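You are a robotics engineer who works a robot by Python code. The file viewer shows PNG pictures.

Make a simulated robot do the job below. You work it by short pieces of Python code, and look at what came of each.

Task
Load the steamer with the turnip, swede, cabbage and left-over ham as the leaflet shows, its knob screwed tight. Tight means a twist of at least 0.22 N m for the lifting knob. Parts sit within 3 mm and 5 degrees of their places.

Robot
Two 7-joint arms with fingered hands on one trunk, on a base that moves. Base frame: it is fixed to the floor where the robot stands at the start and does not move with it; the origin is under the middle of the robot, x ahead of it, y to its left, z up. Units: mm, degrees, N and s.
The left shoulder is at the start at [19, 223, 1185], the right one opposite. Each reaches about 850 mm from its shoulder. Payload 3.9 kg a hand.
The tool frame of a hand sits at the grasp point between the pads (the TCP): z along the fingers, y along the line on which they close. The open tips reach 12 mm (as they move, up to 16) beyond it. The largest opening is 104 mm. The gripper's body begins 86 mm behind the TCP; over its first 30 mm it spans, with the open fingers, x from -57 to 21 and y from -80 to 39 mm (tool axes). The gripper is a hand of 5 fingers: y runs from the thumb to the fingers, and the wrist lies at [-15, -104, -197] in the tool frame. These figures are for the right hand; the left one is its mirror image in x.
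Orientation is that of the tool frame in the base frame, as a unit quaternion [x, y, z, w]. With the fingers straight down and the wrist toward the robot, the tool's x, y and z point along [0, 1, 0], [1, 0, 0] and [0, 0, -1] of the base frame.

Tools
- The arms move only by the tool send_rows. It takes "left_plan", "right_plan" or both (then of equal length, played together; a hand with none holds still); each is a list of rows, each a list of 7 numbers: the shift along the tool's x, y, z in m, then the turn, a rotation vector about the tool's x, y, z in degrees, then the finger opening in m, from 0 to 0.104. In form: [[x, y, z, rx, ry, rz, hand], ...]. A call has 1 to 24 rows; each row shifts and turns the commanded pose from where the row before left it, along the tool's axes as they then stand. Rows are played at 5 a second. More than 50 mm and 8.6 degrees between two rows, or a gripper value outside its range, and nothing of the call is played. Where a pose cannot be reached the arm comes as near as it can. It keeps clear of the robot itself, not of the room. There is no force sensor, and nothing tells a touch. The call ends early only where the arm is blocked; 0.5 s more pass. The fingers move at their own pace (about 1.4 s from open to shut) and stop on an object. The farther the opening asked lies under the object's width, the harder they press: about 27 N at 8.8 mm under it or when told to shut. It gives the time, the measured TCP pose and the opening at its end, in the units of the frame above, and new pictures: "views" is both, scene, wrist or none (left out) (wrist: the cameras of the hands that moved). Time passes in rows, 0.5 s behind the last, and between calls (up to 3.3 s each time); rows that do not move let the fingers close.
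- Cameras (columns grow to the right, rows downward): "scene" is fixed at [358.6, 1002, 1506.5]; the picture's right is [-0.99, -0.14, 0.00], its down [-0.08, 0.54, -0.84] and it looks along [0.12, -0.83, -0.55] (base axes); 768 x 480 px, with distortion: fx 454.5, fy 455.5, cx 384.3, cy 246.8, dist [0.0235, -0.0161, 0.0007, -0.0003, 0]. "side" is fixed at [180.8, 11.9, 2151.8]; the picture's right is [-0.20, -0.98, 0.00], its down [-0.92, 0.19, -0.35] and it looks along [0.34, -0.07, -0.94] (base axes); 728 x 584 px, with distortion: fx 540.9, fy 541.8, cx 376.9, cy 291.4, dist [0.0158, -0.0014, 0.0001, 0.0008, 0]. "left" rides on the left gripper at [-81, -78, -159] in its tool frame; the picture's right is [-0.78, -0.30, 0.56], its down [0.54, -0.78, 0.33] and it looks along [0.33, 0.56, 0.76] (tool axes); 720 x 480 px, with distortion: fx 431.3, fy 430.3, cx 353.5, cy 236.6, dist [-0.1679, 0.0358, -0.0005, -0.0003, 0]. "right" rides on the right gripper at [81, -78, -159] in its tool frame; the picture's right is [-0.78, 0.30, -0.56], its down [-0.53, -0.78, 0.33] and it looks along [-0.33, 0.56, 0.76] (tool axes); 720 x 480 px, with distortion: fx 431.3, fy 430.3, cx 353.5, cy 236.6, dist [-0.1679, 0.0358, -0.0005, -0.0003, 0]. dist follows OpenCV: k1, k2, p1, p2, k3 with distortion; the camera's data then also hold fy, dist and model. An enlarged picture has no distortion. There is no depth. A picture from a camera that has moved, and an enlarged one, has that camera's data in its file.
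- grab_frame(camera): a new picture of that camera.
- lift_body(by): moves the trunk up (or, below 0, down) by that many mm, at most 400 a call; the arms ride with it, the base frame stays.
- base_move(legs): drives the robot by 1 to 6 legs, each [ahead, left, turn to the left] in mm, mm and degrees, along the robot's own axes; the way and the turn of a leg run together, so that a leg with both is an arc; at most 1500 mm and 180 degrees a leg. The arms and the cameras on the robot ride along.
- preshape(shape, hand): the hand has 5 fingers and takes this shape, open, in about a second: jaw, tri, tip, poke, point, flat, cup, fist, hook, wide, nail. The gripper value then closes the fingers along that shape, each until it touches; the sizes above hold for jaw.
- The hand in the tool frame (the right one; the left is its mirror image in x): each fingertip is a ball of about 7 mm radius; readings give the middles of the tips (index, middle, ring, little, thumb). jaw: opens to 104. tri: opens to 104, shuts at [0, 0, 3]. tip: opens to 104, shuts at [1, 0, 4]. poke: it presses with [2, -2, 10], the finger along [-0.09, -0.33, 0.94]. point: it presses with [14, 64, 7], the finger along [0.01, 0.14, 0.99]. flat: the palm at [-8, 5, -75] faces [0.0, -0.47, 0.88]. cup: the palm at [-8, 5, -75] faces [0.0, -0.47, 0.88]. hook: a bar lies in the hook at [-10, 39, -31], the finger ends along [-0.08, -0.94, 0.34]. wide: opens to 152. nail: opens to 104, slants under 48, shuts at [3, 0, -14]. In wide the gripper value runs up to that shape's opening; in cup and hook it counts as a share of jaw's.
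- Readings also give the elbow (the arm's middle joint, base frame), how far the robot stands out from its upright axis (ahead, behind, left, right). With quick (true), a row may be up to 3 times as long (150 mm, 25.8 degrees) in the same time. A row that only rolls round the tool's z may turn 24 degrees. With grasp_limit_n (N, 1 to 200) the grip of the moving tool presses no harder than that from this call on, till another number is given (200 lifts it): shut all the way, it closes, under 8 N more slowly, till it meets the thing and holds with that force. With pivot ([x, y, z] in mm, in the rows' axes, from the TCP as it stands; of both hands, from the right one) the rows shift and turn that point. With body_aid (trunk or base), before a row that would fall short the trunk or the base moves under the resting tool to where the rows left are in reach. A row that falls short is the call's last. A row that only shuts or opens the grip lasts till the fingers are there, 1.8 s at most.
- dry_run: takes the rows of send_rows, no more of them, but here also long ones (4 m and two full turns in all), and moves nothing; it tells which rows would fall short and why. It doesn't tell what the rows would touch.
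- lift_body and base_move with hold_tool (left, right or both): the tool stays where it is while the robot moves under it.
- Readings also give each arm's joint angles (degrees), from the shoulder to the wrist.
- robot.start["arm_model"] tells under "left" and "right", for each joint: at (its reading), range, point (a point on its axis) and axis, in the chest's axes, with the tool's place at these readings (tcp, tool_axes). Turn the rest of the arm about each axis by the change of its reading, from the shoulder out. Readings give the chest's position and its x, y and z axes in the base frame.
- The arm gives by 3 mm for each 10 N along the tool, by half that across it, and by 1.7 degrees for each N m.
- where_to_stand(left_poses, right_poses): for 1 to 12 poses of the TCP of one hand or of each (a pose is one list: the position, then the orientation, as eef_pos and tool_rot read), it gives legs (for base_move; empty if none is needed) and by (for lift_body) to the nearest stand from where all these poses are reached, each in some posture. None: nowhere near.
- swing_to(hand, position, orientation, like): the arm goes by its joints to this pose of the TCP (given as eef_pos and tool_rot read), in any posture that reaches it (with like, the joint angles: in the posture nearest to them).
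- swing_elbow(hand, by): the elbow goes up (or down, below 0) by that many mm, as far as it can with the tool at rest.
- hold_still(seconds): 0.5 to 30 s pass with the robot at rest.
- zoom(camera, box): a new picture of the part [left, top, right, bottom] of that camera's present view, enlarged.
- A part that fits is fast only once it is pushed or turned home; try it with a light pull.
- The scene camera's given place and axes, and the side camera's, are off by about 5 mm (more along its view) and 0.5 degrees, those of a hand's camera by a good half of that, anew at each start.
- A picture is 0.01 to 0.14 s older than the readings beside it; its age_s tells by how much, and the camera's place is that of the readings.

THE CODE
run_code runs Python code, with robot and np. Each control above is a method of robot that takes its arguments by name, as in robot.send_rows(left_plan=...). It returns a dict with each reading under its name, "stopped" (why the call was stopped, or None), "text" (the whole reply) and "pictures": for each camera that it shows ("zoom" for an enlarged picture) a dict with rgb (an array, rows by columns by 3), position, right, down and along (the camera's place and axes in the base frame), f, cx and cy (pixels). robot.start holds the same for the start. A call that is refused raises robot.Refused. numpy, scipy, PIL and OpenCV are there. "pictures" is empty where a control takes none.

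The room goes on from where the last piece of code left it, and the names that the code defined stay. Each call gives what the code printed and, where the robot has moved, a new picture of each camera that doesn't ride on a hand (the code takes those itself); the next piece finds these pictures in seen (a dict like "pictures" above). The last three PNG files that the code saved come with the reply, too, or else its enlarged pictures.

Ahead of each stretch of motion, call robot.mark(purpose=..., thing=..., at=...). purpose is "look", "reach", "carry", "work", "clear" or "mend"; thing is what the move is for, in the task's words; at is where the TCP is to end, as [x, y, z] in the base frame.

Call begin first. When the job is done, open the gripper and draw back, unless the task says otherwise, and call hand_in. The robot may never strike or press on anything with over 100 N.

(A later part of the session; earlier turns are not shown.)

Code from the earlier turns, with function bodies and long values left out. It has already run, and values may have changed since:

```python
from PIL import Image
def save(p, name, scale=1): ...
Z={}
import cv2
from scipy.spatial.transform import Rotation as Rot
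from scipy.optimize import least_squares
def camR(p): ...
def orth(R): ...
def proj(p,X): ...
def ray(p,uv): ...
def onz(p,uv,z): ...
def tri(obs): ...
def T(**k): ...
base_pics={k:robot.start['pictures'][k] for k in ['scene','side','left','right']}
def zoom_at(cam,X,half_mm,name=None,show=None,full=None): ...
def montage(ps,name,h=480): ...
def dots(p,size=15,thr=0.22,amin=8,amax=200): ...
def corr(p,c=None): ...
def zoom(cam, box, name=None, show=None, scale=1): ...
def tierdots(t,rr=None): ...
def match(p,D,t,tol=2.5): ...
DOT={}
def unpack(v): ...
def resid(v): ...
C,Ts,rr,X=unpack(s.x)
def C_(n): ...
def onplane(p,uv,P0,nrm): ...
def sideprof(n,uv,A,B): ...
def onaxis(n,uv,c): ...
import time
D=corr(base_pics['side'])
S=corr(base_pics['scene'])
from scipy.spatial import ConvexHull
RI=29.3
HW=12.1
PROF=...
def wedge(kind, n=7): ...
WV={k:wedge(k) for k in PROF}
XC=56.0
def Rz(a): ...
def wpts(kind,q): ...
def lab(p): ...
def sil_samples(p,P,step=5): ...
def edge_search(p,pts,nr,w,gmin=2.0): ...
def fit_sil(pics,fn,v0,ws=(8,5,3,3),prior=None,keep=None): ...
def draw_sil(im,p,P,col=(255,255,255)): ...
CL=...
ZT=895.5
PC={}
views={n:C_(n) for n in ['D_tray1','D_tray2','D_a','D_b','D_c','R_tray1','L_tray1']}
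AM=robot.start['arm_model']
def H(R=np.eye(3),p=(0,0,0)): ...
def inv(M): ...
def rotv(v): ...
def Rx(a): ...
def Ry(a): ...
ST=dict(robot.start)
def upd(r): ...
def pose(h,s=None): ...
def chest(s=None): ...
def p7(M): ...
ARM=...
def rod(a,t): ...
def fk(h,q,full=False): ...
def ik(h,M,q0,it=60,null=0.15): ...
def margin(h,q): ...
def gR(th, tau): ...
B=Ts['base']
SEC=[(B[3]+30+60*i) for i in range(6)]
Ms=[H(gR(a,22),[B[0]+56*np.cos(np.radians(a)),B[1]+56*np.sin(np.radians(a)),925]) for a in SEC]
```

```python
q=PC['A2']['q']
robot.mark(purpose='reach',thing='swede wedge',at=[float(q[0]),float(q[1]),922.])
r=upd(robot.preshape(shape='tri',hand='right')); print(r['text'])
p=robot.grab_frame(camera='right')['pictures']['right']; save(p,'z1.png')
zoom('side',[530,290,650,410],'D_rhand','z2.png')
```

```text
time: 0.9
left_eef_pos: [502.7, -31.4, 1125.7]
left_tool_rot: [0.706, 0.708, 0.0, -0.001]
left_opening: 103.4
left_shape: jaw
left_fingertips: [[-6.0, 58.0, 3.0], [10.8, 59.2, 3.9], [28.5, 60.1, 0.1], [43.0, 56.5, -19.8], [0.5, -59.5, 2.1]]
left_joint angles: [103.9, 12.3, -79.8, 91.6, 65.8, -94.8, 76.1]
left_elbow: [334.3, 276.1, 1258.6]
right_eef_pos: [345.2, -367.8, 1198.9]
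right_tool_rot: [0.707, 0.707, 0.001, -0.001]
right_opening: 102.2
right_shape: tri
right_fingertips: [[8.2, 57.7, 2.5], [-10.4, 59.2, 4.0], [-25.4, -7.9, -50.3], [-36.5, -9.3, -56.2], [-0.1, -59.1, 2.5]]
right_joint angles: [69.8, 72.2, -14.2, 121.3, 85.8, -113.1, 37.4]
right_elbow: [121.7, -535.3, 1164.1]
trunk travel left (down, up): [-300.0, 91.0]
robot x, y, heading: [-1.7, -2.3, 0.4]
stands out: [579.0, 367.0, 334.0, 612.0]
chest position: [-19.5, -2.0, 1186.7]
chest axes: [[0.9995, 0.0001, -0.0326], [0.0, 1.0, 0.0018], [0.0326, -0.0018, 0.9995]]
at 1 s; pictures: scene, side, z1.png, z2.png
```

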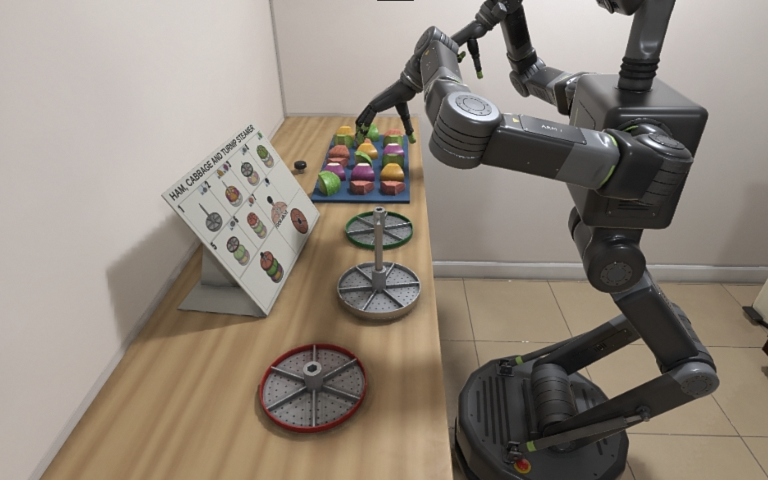

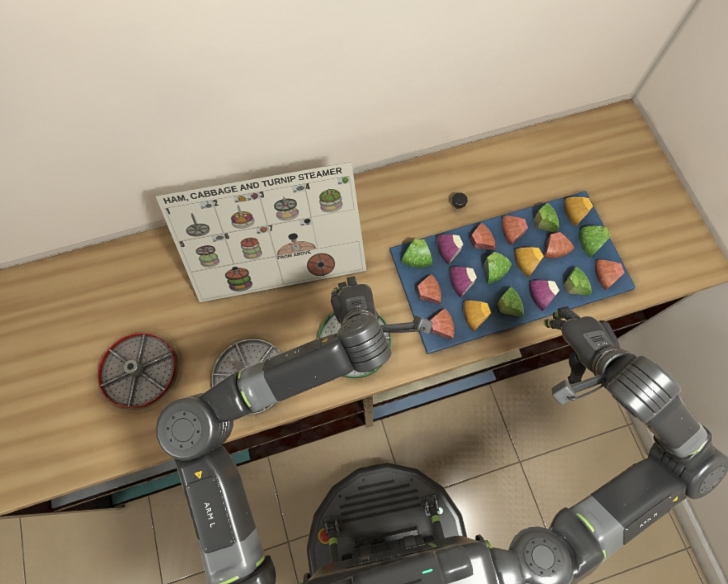

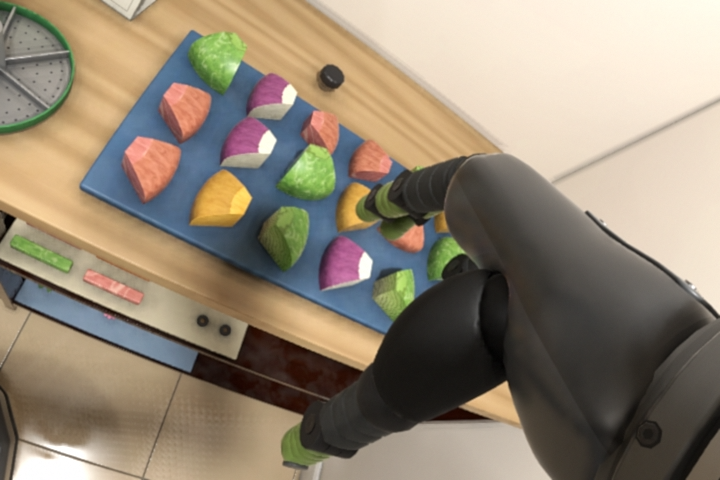

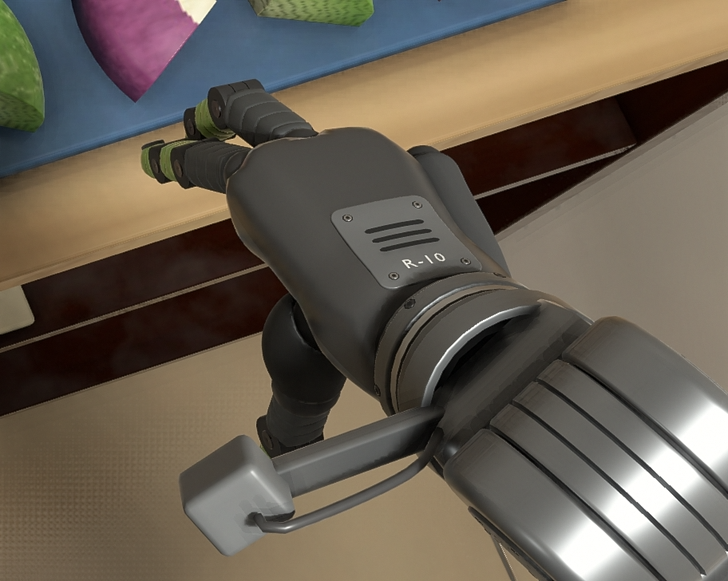

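```python
TL=pose('left',robot.start); p=C_('S_lhand')
def intool(p,uv,T,x): return (inv(T)@np.c_[onplane(p,uv,(T@[x,0,0,1])[:3],T[:3,0]),np.ones(len(uv))].T).T[:,:3]
print('thumb',intool(p,[(352,312),(365,355),(378,412),(388,442),(404,446),(377,440),(330,320),(378,320),(347,358),(384,352),(365,412),(397,408)],TL,-3))
TR=pose('right',robot.start); p=C_('S_rhand')
print('thumb R',intool(p,[(262,210),(279,298),(293,365),(301,404),(287,404),(319,406),(233,235),(294,240),(257,298),(301,298),(276,365),(311,365),(301,420)],TR,2))
CH0=chest(robot.start)
def chest_at(X,Y,psi,dz=0): return H(Rz(psi),[X,Y,dz])@CH0
def u2(a): return np.array([np.cos(np.radians(a)),np.sin(np.radians(a)),0])
seeds=[np.array(s,float) for s in ([70,60,-14,100,80,-90,30],[70,60,-14,100,80,-90,130],[70,60,-14,100,80,-90,-130])]
def best_ik(h,M,Ch,seeds=seeds):
    out=[]
    for s0 in seeds:
        q,e=ik(h,inv(Ch)@M,s0,it=40)
        if e<1.5: out.append((margin(h,q),q))
    return max(out,key=lambda t:t[0])[1] if out else None
def elbow(h,q,Ch): return (Ch@np.r_[fk(h,q,True)[1][3],1])[:3]
def rep(Ch,items):
    for n,M in items:
        q=best_ik('right',M,Ch); print(n, None if q is None else (np.round(q).astype(int).tolist(),np.round(elbow('right',q,Ch)).tolist()))
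picks=[(k,H(gR(d['q'][3],22),[d['q'][0],d['q'][1],926])) for k,d in PC.items()]
places=[(f's{i}_{z}',H(gR(a,22),np.r_[B[:2],z]+56*u2(a))) for z in (930,1045) for i,a in enumerate(SEC)]
rep(chest_at(70,-100,45),picks+places)
```

```text
thumb [[ -3.   -33.91 -80.9 ]
 [ -3.   -42.4  -54.85]
 [ -3.   -51.33 -19.15]
 [ -3.   -58.16   0.07]
 [ -3.   -68.39   2.21]
 [ -3.   -51.14  -0.92]
 [ -3.   -20.47 -75.56]
 [ -3.   -49.91 -76.63]
 [ -3.   -31.27 -52.55]
 [ -3.   -54.09 -57.17]
 [ -3.   -43.14 -18.79]
 [ -3.   -63.19 -22.24]]
thumb R [[  2.   -31.01 -94.09]
 [  2.   -43.83 -52.47]
 [  2.   -54.44 -19.83]
 [  2.   -60.67  -0.43]
 [  2.   -53.42  -0.23]
 [  2.   -70.08   0.31]
 [  2.   -17.6  -82.08]
 [  2.   -48.48 -80.32]
 [  2.   -32.65 -52.22]
 [  2.   -54.99 -52.73]
 [  2.   -45.7  -19.61]
 [  2.   -63.68 -20.07]
 [  2.   -61.55   7.66]]
A1 None
A2 ([-45, 50, 61, 128, 84, -100, -43], [332.0, -526.0, 1045.0])
A3 ([-59, 45, 72, 129, 63, -113, 120], [280.0, -550.0, 1074.0])
A4 ([-54, 42, 80, 105, 85, -108, -83], [276.0, -542.0, 1054.0])
A5 ([-51, 37, 86, 103, 48, -110, 72], [253.0, -535.0, 1034.0])
A6 ([-54, 51, 92, 65, 72, -111, -110], [317.0, -545.0, 1078.0])
B1 ([3, 99, -15, 119, 86, -88, 160], [484.0, -460.0, 1232.0])
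B2 ([-35, 64, 50, 109, 85, -96, -51], [405.0, -505.0, 1073.0])
B3 ([-52, 65, 62, 104, 81, -113, -167], [392.0, -525.0, 1108.0])
B4 ([-45, 57, 71, 87, 82, -106, -88], [363.0, -526.0, 1072.0])
B5 None
B6 ([-40, 68, 82, 40, 63, -108, -119], [416.0, -511.0, 1108.0])
C1 ([51, 77, -47, 86, 95, -98, -111], [518.0, -415.0, 1139.0])
C2 ([-17, 79, 24, 86, 93, -87, -62], [471.0, -472.0, 1131.0])
C3 ([28, 107, -51, 91, 91, -72, 115], [449.0, -486.0, 1265.0])
C4 ([-28, 72, 51, 64, 82, -98, -83], [441.0, -491.0, 1104.0])
C5 ([-29, 67, 61, 63, 44, -102, 80], [424.0, -497.0, 1086.0])
C6 None
s0_930 ([82, 10, -76, 57, 65, -84, 45], [496.0, -44.0, 1134.0])
s1_930 ([80, 5, -73, 54, 75, -82, -14], [475.0, -21.0, 1126.0])
s2_930 ([82, 8, -79, 64, 91, -88, -65], [487.0, -33.0, 1134.0])
s3_930 ([89, 15, -91, 77, 101, -94, -119], [515.0, -63.0, 1168.0])
s4_930 None
s5_930 ([87, 18, -88, 70, 71, -94, 111], [525.0, -80.0, 1160.0])
s0_1045 ([96, 10, -80, 55, 77, -90, 44], [497.0, -39.0, 1211.0])
s1_1045 ([94, 4, -75, 52, 86, -88, -13], [476.0, -15.0, 1202.0])
s2_1045 ([96, 7, -81, 63, 103, -94, -63], [487.0, -28.0, 1212.0])
s3_1045 ([103, 14, -92, 75, 113, -100, -118], [509.0, -64.0, 1247.0])
s4_1045 None
s5_1045 ([104, 18, -95, 68, 87, -98, 109], [519.0, -80.0, 1250.0])
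at 1 s; pictures: none, as the robot has not moved
```

```python
def summ(Ch,items):
    out=[]
    for n,M in items:
        q=best_ik('right',M,Ch)
        out.append(f"{n}:--" if q is None else f"{n}:{int(margin('right',q))}/{int(q[6])}")
    return ' '.join(out)
t0=time.time()
for st in [(60,-30,20),(70,-60,30),(60,50,20),(50,150,10),(90,-230,20),(90,-230,5)]:
    Ch=chest_at(*st,dz=80); print(st); print(summ(Ch,picks)); print(summ(Ch,places))
print(time.time()-t0)
# shelf front edges
Rr=C_('R_shelf')
zoom('side',[300,340,560,500],'D_shelf','z1.png')
zoom('scene',[420,330,640,480],'S_rb','z2.png')
```

```text
(60, -30, 20)
A1:13/155 A2:38/-54 A3:36/126 A4:33/-92 A5:28/77 A6:17/-128 B1:15/141 B2:31/-65 B3:-- B4:25/-102 B5:12/159 B6:-- C1:20/-132 C2:27/-82 C3:25/94 C4:-- C5:-- C6:--
s0_930:3/23 s1_930:-- s2_930:7/-83 s3_930:15/-135 s4_930:12/159 s5_930:15/92 s0_1045:7/27 s1_1045:3/-30 s2_1045:8/-78 s3_1045:16/-132 s4_1045:8/163 s5_1045:17/94
(70, -60, 30)
A1:8/163 A2:28/-49 A3:13/118 A4:20/-88 A5:18/73 A6:19/-115 B1:15/149 B2:38/-58 B3:-- B4:32/-95 B5:2/170 B6:-- C1:21/-122 C2:30/-72 C3:25/104 C4:27/-95 C5:31/78 C6:--
s0_930:15/33 s1_930:9/-27 s2_930:15/-76 s3_930:22/-128 s4_930:5/166 s5_930:24/100 s0_1045:17/36 s1_1045:12/-21 s2_1045:16/-71 s3_1045:18/-125 s4_1045:2/170 s5_1045:21/102
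(60, 50, 20)
A1:18/143 A2:38/-68 A3:23/103 A4:32/-107 A5:32/61 A6:-- B1:18/131 B2:30/-77 B3:8/163 B4:22/-120 B5:-- B6:-- C1:19/-140 C2:25/-94 C3:29/81 C4:-- C5:-- C6:--
s0_930:24/35 s1_930:20/-23 s2_930:24/-74 s3_930:24/-129 s4_930:8/163 s5_930:25/99 s0_1045:26/38 s1_1045:22/-18 s2_1045:25/-70 s3_1045:20/-127 s4_1045:4/167 s5_1045:23/101
(50, 150, 10)
A1:21/124 A2:29/-86 A3:32/87 A4:-- A5:-- A6:-- B1:21/112 B2:24/-99 B3:17/137 B4:-- B5:-- B6:-- C1:-- C2:-- C3:-- C4:-- C5:-- C6:--
s0_930:29/29 s1_930:26/-27 s2_930:29/-79 s3_930:24/-135 s4_930:14/157 s5_930:26/91 s0_1045:30/32 s1_1045:27/-22 s2_1045:26/-75 s3_1045:20/-134 s4_1045:11/160 s5_1045:24/94
(90, -230, 20)
A1:-- A2:32/-22 A3:12/154 A4:35/-55 A5:32/124 A6:33/-78 B1:10/161 B2:33/-38 B3:21/-149 B4:30/-67 B5:16/-155 B6:28/-87 C1:21/-118 C2:31/-58 C3:19/122 C4:30/-68 C5:22/108 C6:5/-115
s0_930:-- s1_930:-- s2_930:-- s3_930:-- s4_930:-- s5_930:-- s0_1045:-- s1_1045:-- s2_1045:-- s3_1045:-- s4_1045:-- s5_1045:--
(90, -230, 5)
A1:2/169 A2:33/-29 A3:14/149 A4:30/-59 A5:21/115 A6:28/-79 B1:14/150 B2:33/-47 B3:14/-157 B4:28/-73 B5:9/-162 B6:25/-93 C1:-- C2:22/-75 C3:22/112 C4:22/-83 C5:25/98 C6:--
s0_930:-- s1_930:-- s2_930:-- s3_930:-- s4_930:-- s5_930:-- s0_1045:-- s1_1045:-- s2_1045:-- s3_1045:-- s4_1045:-- s5_1045:--
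15.823083639144897
at 1 s; pictures: z1.png, z2.png
```

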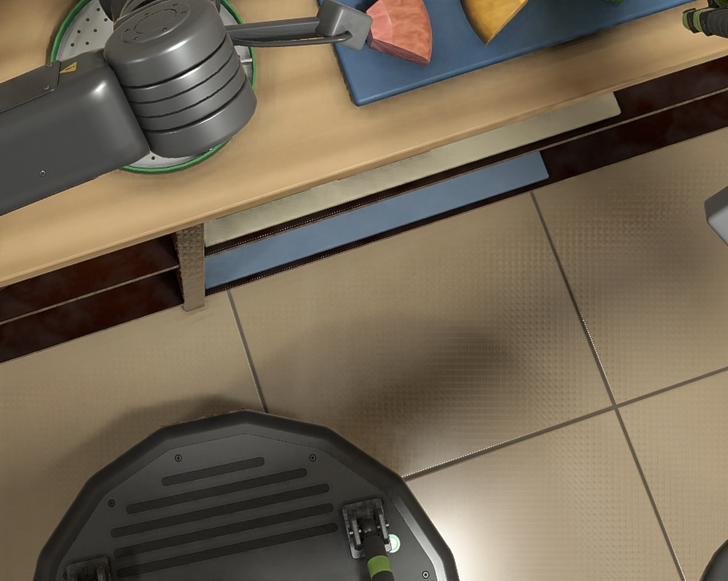

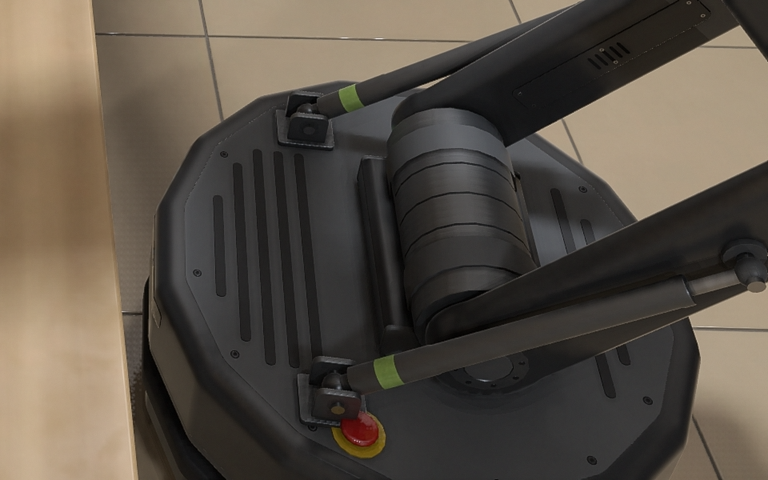

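```python
p=C_('D_shelf')
print('leg foot',onz(p,[(184,311),(204,305)],0), tri([(p,(204,305)),(Rr,(62,284))]))
print('mat corner low',tri([(p,(549,177)),(Rr,(529,417))]),'mat corner high',tri([(p,(620,112)),(Rr,(638,383))]))
for z in (50,120,160,200):
    P=onz(p,[(35,580),(60,505),(120,445),(190,415),(250,408),(320,422),(390,462),(440,520),(457,575)],z)[:,:2]; print(z,np.round(np.linalg.norm(P,axis=1)))
P=onz(C_('S_rb'),[(143,300),(143,380),(160,430),(200,478)],60)[:,:2]; print(P,np.linalg.norm(P,axis=1))
print('knee',onplane(S,[(718,380),(570,85),(570,225),(585,270),(706,110)],np.array([0,0,0.]),np.array([0,1.,0])))
```

```text
leg foot [[408.64  -0.35   0.  ]
 [411.19 -29.09   0.  ]] (array([411.75, -29.17,  -4.22]), array([0.1, 0.1]))
mat corner low (array([ 480.85, -531.15,   60.14]), array([0.8, 0.8])) mat corner high (array([ 485.56, -535.8 ,  435.35]), array([0.2, 0.2]))
50 [274. 281. 276. 271. 271. 272. 280. 287. 281.]
120 [267. 277. 273. 268. 267. 268. 274. 279. 272.]
160 [264. 274. 271. 266. 266. 266. 270. 274. 266.]
200 [260. 271. 269. 265. 264. 264. 267. 270. 261.]
[[257.06 -60.34]
 [255.57  39.01]
 [237.2   93.74]
 [196.85 139.89]] [264.04 258.54 255.05 241.49]
knee [[-444.09    0.    480.88]
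 [ 122.44    0.   1268.48]
 [  53.26   -0.    945.41]
 [ -10.08    0.    818.42]
 [-147.11   -0.   1228.08]]
at 1 s; pictures: none, as the robot has not moved
```

```python
F0=np.array([[0,1,0],[1,0,0],[0,0,-1.]])
def toM(v): return H(Rz(v[3])@F0@Rx(v[4])@Ry(v[5]),v[:3])
def toV(M,near=0):
    e=Rot.from_matrix(F0.T@M[:3,:3]).as_euler('ZXY',degrees=True); th=-e[0]; th+=360*np.round((near-th)/360)
    return np.r_[M[:3,3],th,e[1],e[2]]
def curV(h='right'):
    # heading unwrapped so that it agrees with the last wrist joint
    q=ST[h+'_joint angles']; Ch=chest(); pts=fk(h,q,True)[1]; d=Ch[:3,:3]@(pts[5]-pts[3]); fh=np.degrees(np.arctan2(d[1],d[0]))
    return toV(pose(h),near=(fh-q[6]) if h=='right' else (fh+q[6]))
def dense(W,rad=40):
    W=[np.array(w,float) for w in W]; P=[W[0]]
    for i in range(1,len(W)-1):
        a,b,c=W[i-1],W[i],W[i+1]; r=rad[i-1] if hasattr(rad,'__len__') else rad
        la=max(np.linalg.norm((b-a)[:3]),1e-6); lc=max(np.linalg.norm((c-b)[:3]),1e-6)
        p0=b+(a-b)*min(r/la,.5 if i>1 else .95); p2=b+(c-b)*min(r/lc,.5 if i<len(W)-2 else .95)
        P+=list(np.linspace(P[-1],p0,30)[1:]); P+=[(1-t)**2*p0+2*t*(1-t)*b+t*t*p2 for t in np.linspace(0,1,20)[1:]]
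    P+=list(np.linspace(P[-1],W[-1],30)[1:]); return np.array(P)
def sample(P,mm=45,deg=8,ease=(1,1),n=None):
    Ms=[toM(v) for v in P]
    ds=[max(np.linalg.norm(b[:3,3]-a[:3,3])/mm,np.degrees(Rot.from_matrix(a[:3,:3].T@b[:3,:3]).magnitude())/deg,1e-9) for a,b in zip(Ms[:-1],Ms[1:])]
    s=np.r_[0,np.cumsum(ds)]; L=s[-1]
    def prof(k):
        w=np.ones(k)
        for i in range(k):
            w[i]=min(1,(i+1)/(ease[0]+1),(k-i)/(ease[1]+1))
        return w
    k=1
    while prof(k).sum()<L: k+=1
    k=max(k,n or 0); w=prof(k); t=np.cumsum(w)/w.sum()*L
    return np.array([np.interp(t,s,P[:,j]) for j in range(6)]).T
def torows(M0,Vs,op):
    rows=[]; op=np.broadcast_to(op,len(Vs))
    for v,o in zip(Vs,op):
        M=toM(v); d=inv(M0)@M; M0=M
        rows.append([float(x) for x in np.r_[d[:3,3]/1000,Rot.from_matrix(d[:3,:3]).as_rotvec(degrees=True),o/1000]])
    return rows
OP={'left':104.,'right':104.}
def plan(h,W,op=None,rad=40,mm=45,deg=8,ease=(1,1),n=None):
    Vs=sample(dense([curV(h)]+list(W),rad),mm,deg,ease,n)
    return torows(pose(h),Vs,OP[h] if op is None else op),Vs
def brief(h='right'):
    print(f"t={ST['time']} {h} V",curV(h).round(1),'open',ST[h+'_opening'],'q',np.round(ST[h+'_joint angles']).astype(int).tolist(),'elbow',np.round(ST[h+'_elbow']).tolist(),'stopped',ST['stopped'])
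def play(h,rows,**kw):
    for i in range(0,len(rows),24):
        r=upd(robot.send_rows(**{h+'_plan':rows[i:i+24]},**kw)); OP[h]=rows[min(i+23,len(rows)-1)][6]*1000
        if r['stopped']: print('STOPPED',r['text']); raise RuntimeError('stopped')
    return r
def go(h,W,op=None,rad=40,mm=45,deg=8,ease=(1,1),n=None,**kw):
    rows,Vs=plan(h,W,op,rad,mm,deg,ease,n); r=play(h,rows,**kw); brief(h)
    e=curV(h)-np.array(W[-1]); e[3]=(e[3]+180)%360-180
    if np.abs(e[:3]).max()>4 or np.abs(e[3:]).max()>2: print('OFF by',e.round(1), r['text'][:300])
    return r
def mark(purpose,thing,at): robot.mark(purpose=purpose,thing=thing,at=[float(x) for x in at[:3]])
print(curV('left'),curV('right'))
mark('clear','left hand, away from the steamer',[300,370,1240])
r=upd(robot.lift_body(by=80)); print(r['text'])
W=[[300,370,1240,0,10,0]]
rows,Vs=plan('left',W); print(len(rows)); print(robot.dry_run(left_plan=rows)['text'])
```

```text
[ 502.7   -31.4  1125.7     0.16    0.08    0.08] [ 345.2  -367.8  1198.9     0.      0.      0.16]
time: 2.5
left_eef_pos: [502.6, -30.9, 1205.7]
left_tool_rot: [0.706, 0.708, -0.001, -0.001]
left_opening: 103.4
left_shape: jaw
left_fingertips: [[-6.0, 58.0, 3.0], [10.8, 59.2, 3.9], [28.5, 60.1, 0.1], [43.0, 56.5, -19.8], [0.5, -59.5, 2.1]]
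left_joint angles: [84.4, 5.6, -57.6, 90.2, 44.4, -109.9, 63.5]
left_elbow: [339.0, 238.8, 1246.3]
right_eef_pos: [345.2, -366.8, 1278.6]
right_tool_rot: [0.707, 0.707, 0.001, -0.001]
right_opening: 102.2
right_shape: tri
right_fingertips: [[8.2, 57.7, 2.5], [-10.4, 59.2, 4.0], [-24.8, -7.1, -54.7], [-36.5, -7.7, -61.1], [0.0, -60.3, 2.5]]
right_joint angles: [68.2, 72.2, -16.2, 120.6, 84.6, -111.4, 36.8]
right_elbow: [117.0, -534.3, 1248.5]
trunk travel left (down, up): [-380.0, 11.0]
robot x, y, heading: [-1.7, -2.3, 0.4]
stands out: [579.0, 308.0, 304.0, 613.0]
chest position: [-28.6, -1.9, 1268.1]
chest axes: [[1.0, 0.0, -0.0019], [0.0, 1.0, 0.0021], [0.0019, -0.0021, 1.0]]
12
every row is in reach
left fingertips at the last pose, as now bent (base frame): [[356.0, 365.0, 1228.0], [357.0, 382.0, 1227.0], [359.0, 399.0, 1230.0], [359.0, 414.0, 1249.0], [241.0, 371.0, 1249.0]]
at 2 s; pictures: scene, side
```

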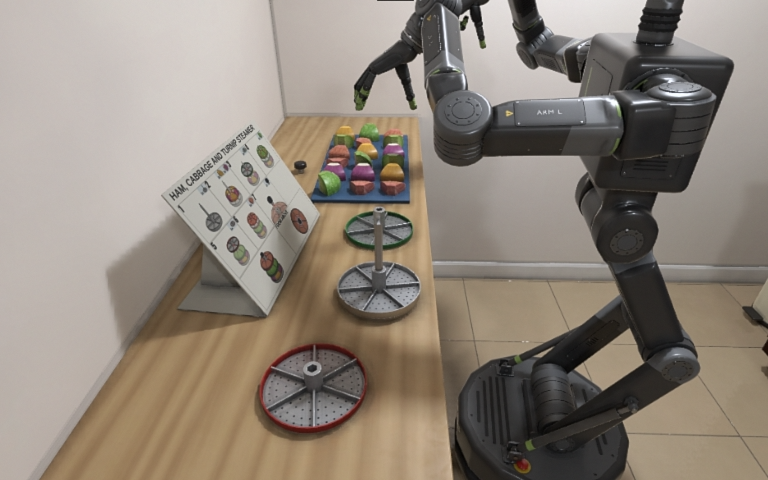

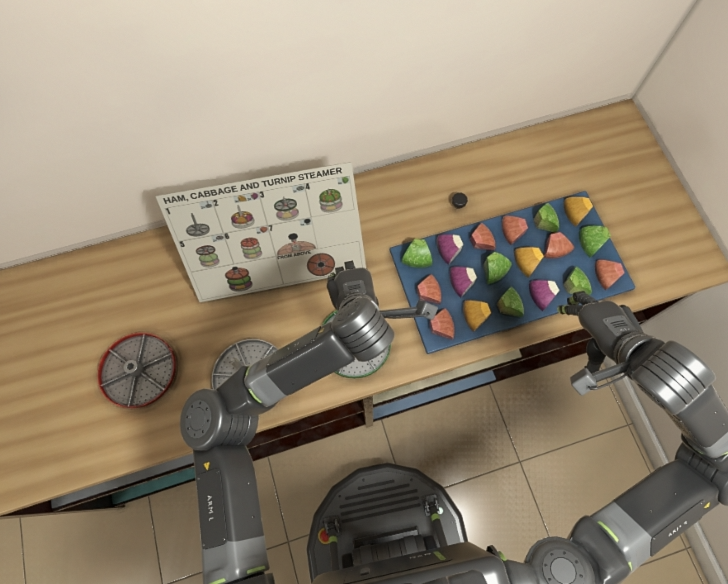

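```python
def frame(cam,name=None,show=None):
    p=robot.grab_frame(camera=cam)['pictures'][cam]; p['cam']=cam
    if name: Z[name]=p
    if show: save(p,show)
    return p
def zoom_at(cam,X,half_mm,name=None,show=None,full=None):
    p=corr(full or frame(cam))
    uv=proj(p,X)[0]; d=np.dot(np.array(X)-p['position'],p['along']); h=max(half_mm*p['f']/d,8)
    Hh,W=p['rgb'].shape[:2]
    box=[max(0,uv[0]-h),max(0,uv[1]-h),min(W,uv[0]+h),min(Hh,uv[1]+h)]
    return zoom(cam,np.round(box),name,show)
zoom_at('left',[519,-8,886],95,'L_green2'); zoom_at('left',[610,-280,910],120,'L_tray2'); zoom_at('right',[600,-320,910],130,'R_tray2'); zoom_at('right',[519,-30,886],80,'R_green2')
rr_=[[0,0,0,0,0,0,.070]]*len(rows)
r=upd(robot.send_rows(left_plan=rows,right_plan=rr_)); OP['right']=70; brief('left'); brief('right'); print(ST['right_fingertips'],ST['stands out'])
zoom_at('scene',(pose('right')@[0,0,-40,1])[:3],75,'S_rhand70','z1.png'); TR70=pose('right')
def drive(X,Y,psi):
    x,y,h=ST['robot x, y, heading']; d=Rz(-h)@[X-x,Y-y,0]
    r=upd(robot.base_move(legs=[[float(d[0]),float(d[1]),float(psi-h)]])); print('base',ST['robot x, y, heading'],'chest',ST['chest position'],ST['stopped'],'t',ST['time']); return r
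```

```text
t=5.5 left V [ 298.7  370.8 1238.6   -0.1    9.9   -0. ] open 103.7 q [97, 87, -56, 124, 97, -102, 37] elbow [39.0, 551.0, 1282.0] stopped None
t=5.5 right V [ 343.3 -366.4 1278.4    0.     0.     0.2] open 70.6 q [69, 72, -17, 120, 85, -111, 37] elbow [114.0, -532.0, 1246.0] stopped None
[[8.2, 41.2, 3.3], [-8.3, 42.8, 4.5], [-24.8, -7.1, -54.7], [-36.8, -7.9, -61.6], [0.3, -43.3, 3.1]] [416.0, 311.0, 617.0, 610.0]
at 5 s; pictures: scene, side, z1.png
```

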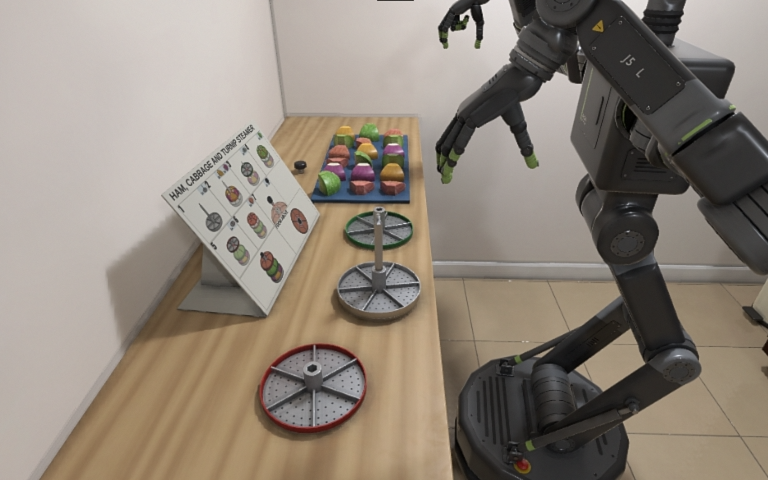

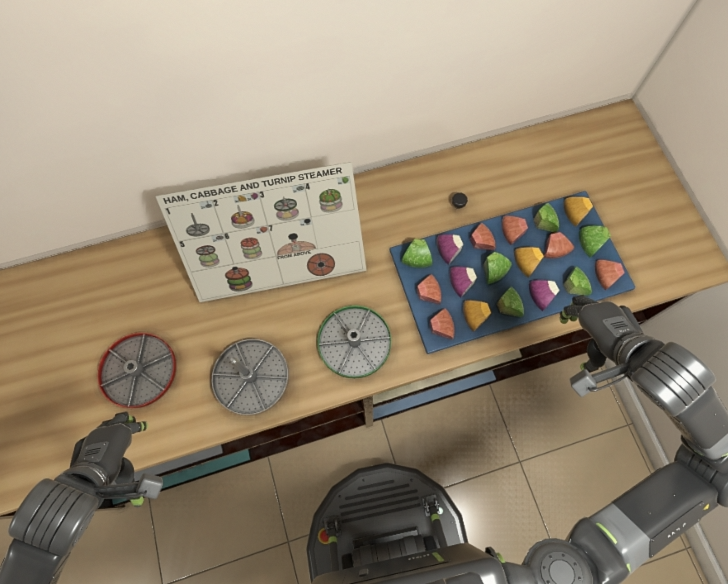

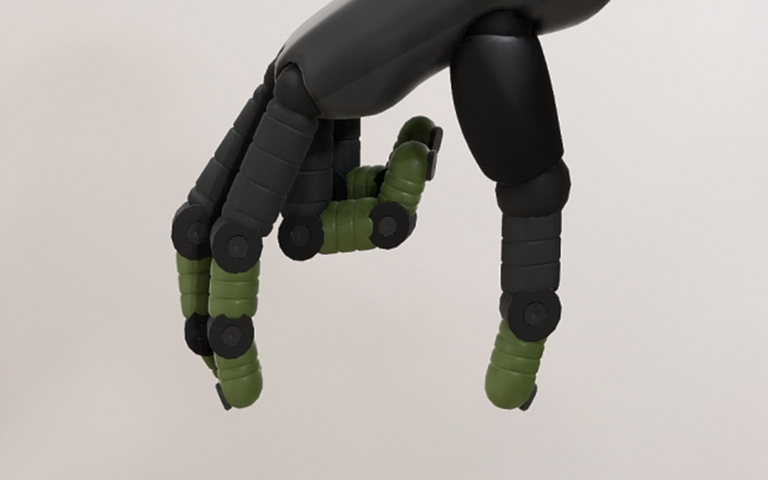

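```python
p=C_('S_rhand70')
print('thumb',intool(p,[(510,384),(485,384),(537,388),(531,409),(534,314),(506,314),(562,314),(533,190),(497,190),(570,190),(505,45),(451,70),(553,80)],TR70,0.3))
print('index',intool(p,[(240,385),(263,385),(217,387),(231,336),(209,336),(254,336),(237,245),(212,245),(292,92)],TR70,8))
print('middle',intool(p,[(197,333),(184,333),(195,232),(171,232)],TR70,-8))
print('ring',intool(p,[(300,235),(300,261),(388,226),(388,249),(412,160)],TR70,-25))
zoom_at('side',[480.6,245,900],100,'D_base2'); zoom_at('side',[519,-8,890],100,'D_green2')
q=PC['A2']['q']; mark('reach','swede wedge',[q[0],q[1],926])
drive(75,40,22); brief('right'); brief('left'); print(ST['chest axes'])
```

```text
thumb [[  0.3  -43.65   1.1 ]
 [  0.3  -35.86   1.26]
 [  0.3  -52.19   2.09]
 [  0.3  -51.     8.31]
 [  0.3  -48.88 -19.4 ]
 [  0.3  -40.23 -19.23]
 [  0.3  -57.51 -19.56]
 [  0.3  -44.69 -54.56]
 [  0.3  -33.73 -54.4 ]
 [  0.3  -55.92 -54.74]
 [  0.3  -31.92 -94.26]
 [  0.3  -16.41 -87.31]
 [  0.3  -47.34 -84.95]]
index [[  8.    41.08   1.92]
 [  8.    33.83   1.77]
 [  8.    48.31   2.67]
 [  8.    44.92 -12.37]
 [  8.    51.83 -12.23]
 [  8.    37.71 -12.51]
 [  8.    44.89 -38.59]
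 [  8.    52.65 -38.46]
 [  8.    31.18 -81.5 ]]
middle [[ -8.    56.14 -10.57]
 [ -8.    60.28 -10.49]
 [ -8.    58.68 -39.94]
 [ -8.    66.22 -39.82]]
ring [[-25.    25.86 -37.37]
 [-25.    25.26 -29.8 ]
 [-25.    -1.64 -40.43]
 [-25.    -2.24 -33.78]
 [-25.    -7.39 -59.42]]
base [69.6, 54.4, 21.4] chest [40.0, 43.4, 1266.5] None t 7.2
t=7.2 right V [ 521.3 -161.1 1279.    21.3    0.1    0.1] open 70.6 q [69, 72, -17, 120, 85, -111, 37] elbow [369.0, -400.0, 1247.0] stopped None
t=7.2 left V [ 211.   510.5 1238.4   21.4    9.9    0.1] open 103.7 q [97, 87, -56, 124, 97, -102, 37] elbow [-95.0, 580.0, 1281.0] stopped None
[[0.9312, 0.3644, 0.0004], [-0.3644, 0.9312, 0.0009], [-0.0001, -0.001, 1.0]]
at 7 s; pictures: scene, side, 083_zoom.png, 085_zoom.png
```

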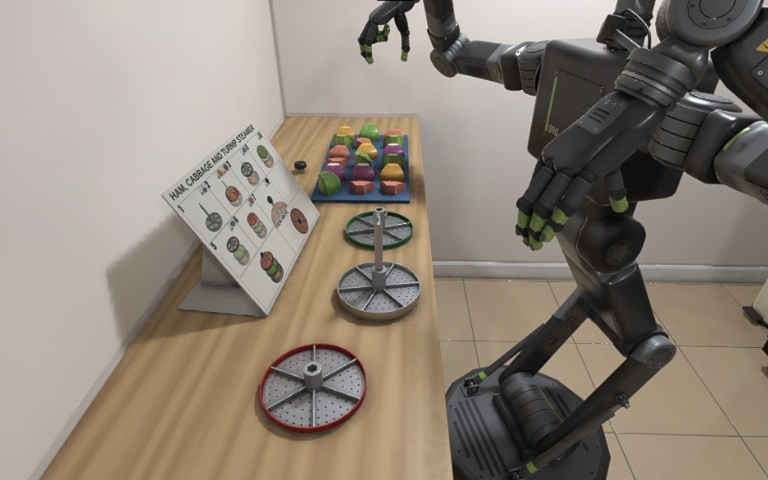

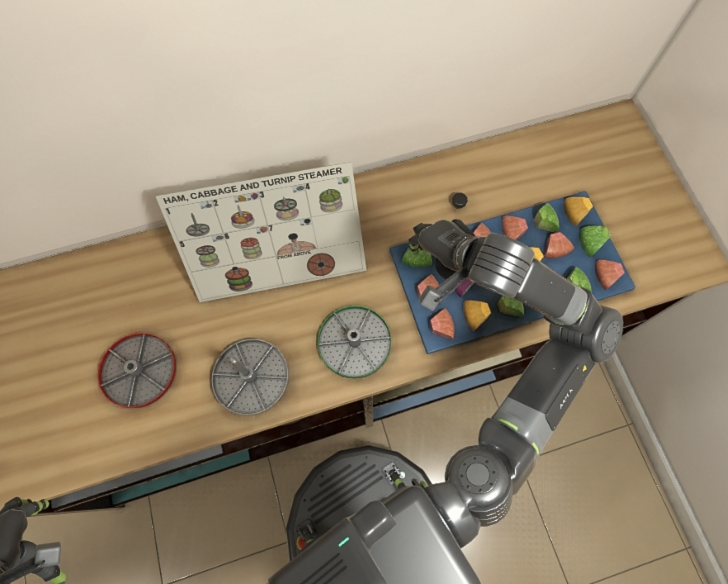

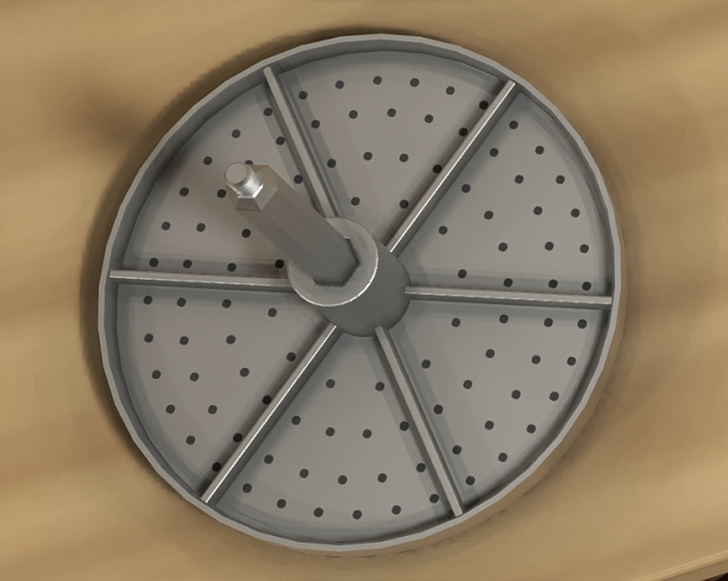

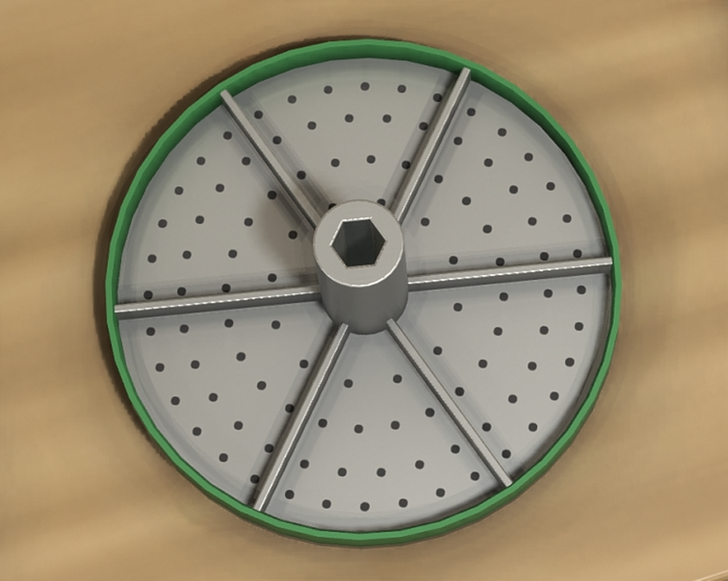

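```python
zoom_at('right',[519,-8,886],100,'R_green3'); zoom_at('right',[600,-270,910],130,'R_tray3')
GR={'root':dict(tau=15,zf=15.5,w=56),'cab':dict(tau=15,zf=15.5,w=56),'ham':dict(tau=10,zf=14.5,w=55)}
def grasp_local(kind):
    # tool pose in the wedge's frame (origin at its middle, bottom)
    g=GR[kind]; R=F0@Rx(g['tau']); f=np.array([0,g['w']/2+7,4.2])
    return H(R,np.array([89.5-XC,0,g['zf']])-R@f)
def pieceM(q): return H(Rz(q[3]),q[:3])
def graspV(k,near): return toV(pieceM(PC[k]['q'])@grasp_local(PC[k]['kind']),near)
def up(v,dz): v=np.array(v,float); v[2]+=dz; return v
g=graspV('A2',90); print(g)
rows,Vs=plan('right',[up(g,200),up(g,70)],op=70,rad=120); print(len(rows),robot.dry_run(right_plan=rows)['text'])
go('right',[up(g,200),up(g,70)],op=70,rad=120)
frame('right','R_h1','z1.png')
zoom_at('right',PC['A2']['q'][:3]+[0,0,20],60,'R_h1a','z2.png'); TH1=pose('right'); FT1=np.array(ST['right_fingertips'])
zoom_at('scene',TH1[:3,3],60,'S_h1','z3.png')
```

```text
[ 523.34 -307.62  924.12   93.28   15.      0.  ]
12 every row is in reach
right fingertips at the last pose, as now bent (base frame): [[515.0, -269.0, 980.0], [531.0, -267.0, 980.0], [549.0, -298.0, 1050.0], [561.0, -296.0, 1057.0], [527.0, -349.0, 1003.0]]
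t=10.7 right V [ 523.5 -307.3  997.    93.2   14.9    0.1] open 70.6 q [41, 98, -56, 99, 116, -68, -76] elbow [268.0, -458.0, 1299.0] stopped None
at 11 s; pictures: scene, side, z1.png, z2.png, z3.png
```

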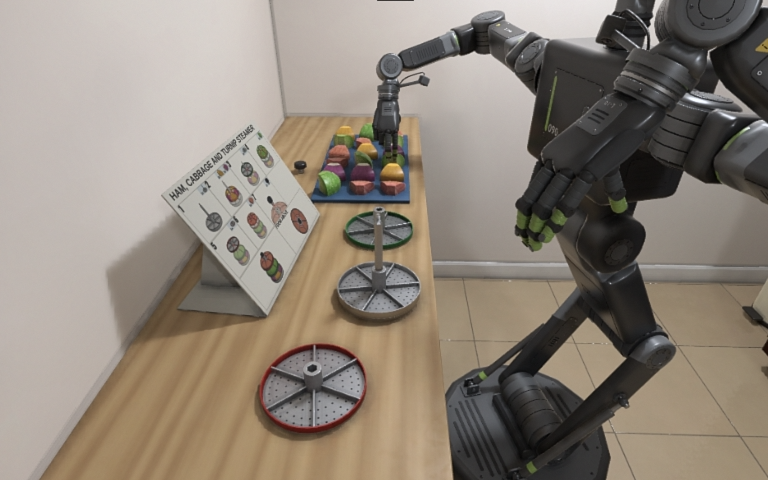

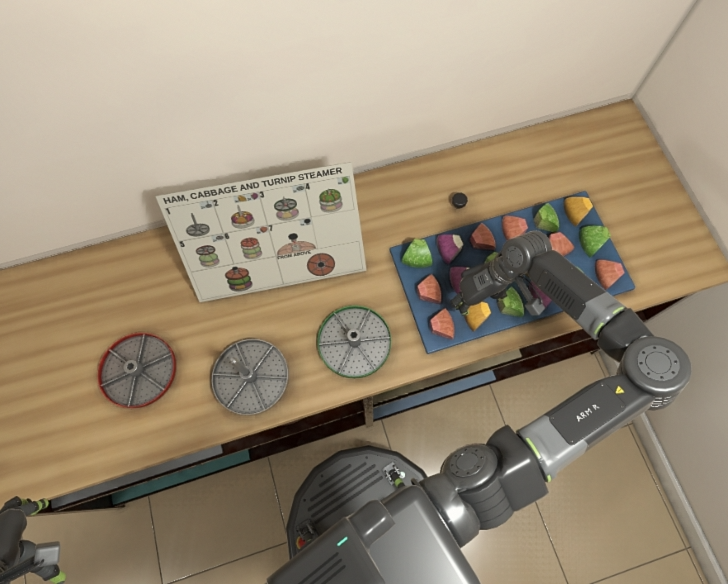

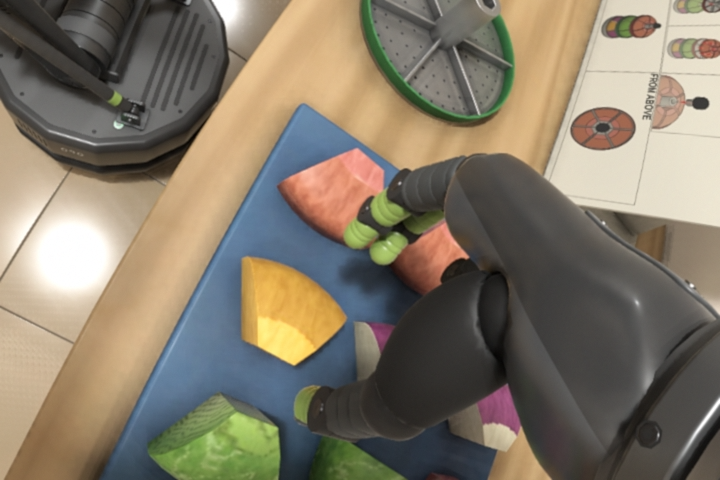

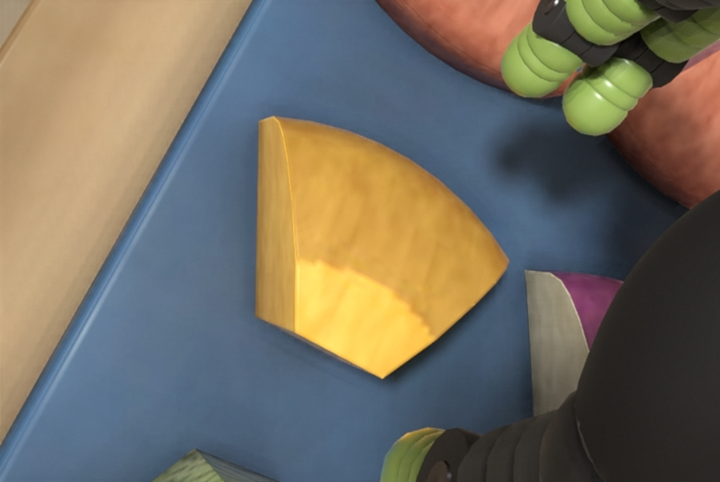

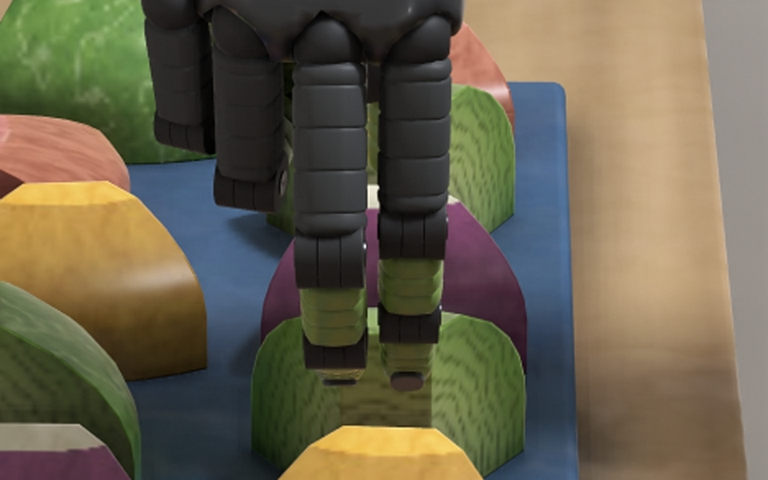

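```python
zoom_at('right',[519,-8,886],90,'R_green4')
zoom('right',[285,185,425,445],'R_h1tips','z1.png')
zoom('right',[560,80,660,170],'R_above','z2.png')
TIER=dict(Ts); RR=rr.copy()
def add_dots(n,tname,size=15,amin=5):
    p=C_(n); t=TIER[tname].copy(); Dd=dots(p,size=size,amin=amin,amax=400)
    for it in range(3):
        d,j=match(p,Dd,t,4.0 if it==0 else 1.5)
        if len(j)<8: print(n,'few',len(j)); return
        s=least_squares(lambda t:np.r_[(proj(p,tierdots(t)[j])-d).ravel(),(t-TIER[tname])*.1],t,loss='soft_l1',f_scale=.5); t=s.x
    DOT[n]=(d,j,tname); print(n,(t-TIER[tname]).round(2),len(j),np.std(s.fun).round(2))
for n,t in [('L_green2','green'),('R_green2','green'),('R_green3','green'),('R_green4','green'),('D_base2','base'),('D_green2','green')]: add_dots(n,t)
for n in ['R_tray2','R_tray3','L_tray2','R_h1a']:
    p=C_(n)
    for k in ['A1','A2','B1','B2','C1']:
        d=PC[k]; uv=proj(p,d['q'][:3])[0]
        if 60<uv[0]<660 and 60<uv[1]<420:
            v,med,nn,_=fit_sil([p],lambda v:wpts(d['kind'],[v[0],v[1],ZT,v[2]]),d['q'][[0,1,3]],ws=(12,8,5,3)); print(n,k,(v-d['q'][[0,1,3]]).round(2),round(med,2),nn)
p=C_('R_h1tips'); print(proj(p,(TH1@np.c_[FT1,np.ones(5)].T).T[:,:3]))
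p=C_('R_h1a'); print(proj(p,(TH1@np.c_[FT1,np.ones(5)].T).T[:,:3]))
montage([cv2.resize(Z[k]['rgb'],None,fx=.5,fy=.5) for k in ['R_tray2','R_tray3','L_tray2']],'z3.png')
```

```text
L_green2 [-0.01 -0.05 -1.63  0.05] 87 0.1
R_green2 [-1.29  1.76  0.87  0.05] 60 0.37
R_green3 [-0.73 -2.53  0.99 -0.04] 86 0.16
R_green4 [ 1.67 -3.38  0.61 -0.03] 59 0.45
D_base2 [-0.18 -0.08  0.24  0.01] 85 0.12
D_green2 [ 0.45 -0.22 -1.37  0.04] 90 0.21
R_tray2 A1 [-0.87  1.89 -0.34] 0.3 91
R_tray2 A2 [-0.77  1.2   0.5 ] 0.28 87
R_tray2 B1 [-0.57  1.95 -0.15] 0.32 84
R_tray2 B2 [-0.43  1.47  0.33] 0.31 79
R_tray3 A1 [-0.91 -3.04 -0.09] 0.47 91
R_tray3 A2 [-0.77 -3.48  0.81] 0.75 81
R_tray3 B1 [-0.33 -3.05 -0.16] 0.42 77
R_tray3 B2 [-0.11 -3.05 -0.44] 0.41 58
L_tray2 B1 [-0.17  0.35  0.04] 0.15 71
L_tray2 B2 [-0.29  0.56  0.19] 0.26 88
L_tray2 C1 [-0.44  0.37  0.08] 0.14 75
R_h1a A2 [ 1.5  -3.3   0.67] 0.36 123
R_h1a B2 [ 0.29 -0.18  0.24] 0.13 32
[[361.95  82.92]
 [404.66 110.7 ]
 [575.15 254.78]
 [640.95 280.2 ]
 [278.4  389.21]]
[[530.61  56.01]
 [587.05  92.71]
 [812.33 283.1 ]
 [899.28 316.7 ]
 [420.21 460.75]]
at 11 s; pictures: z1.png, z2.png, z3.png
```

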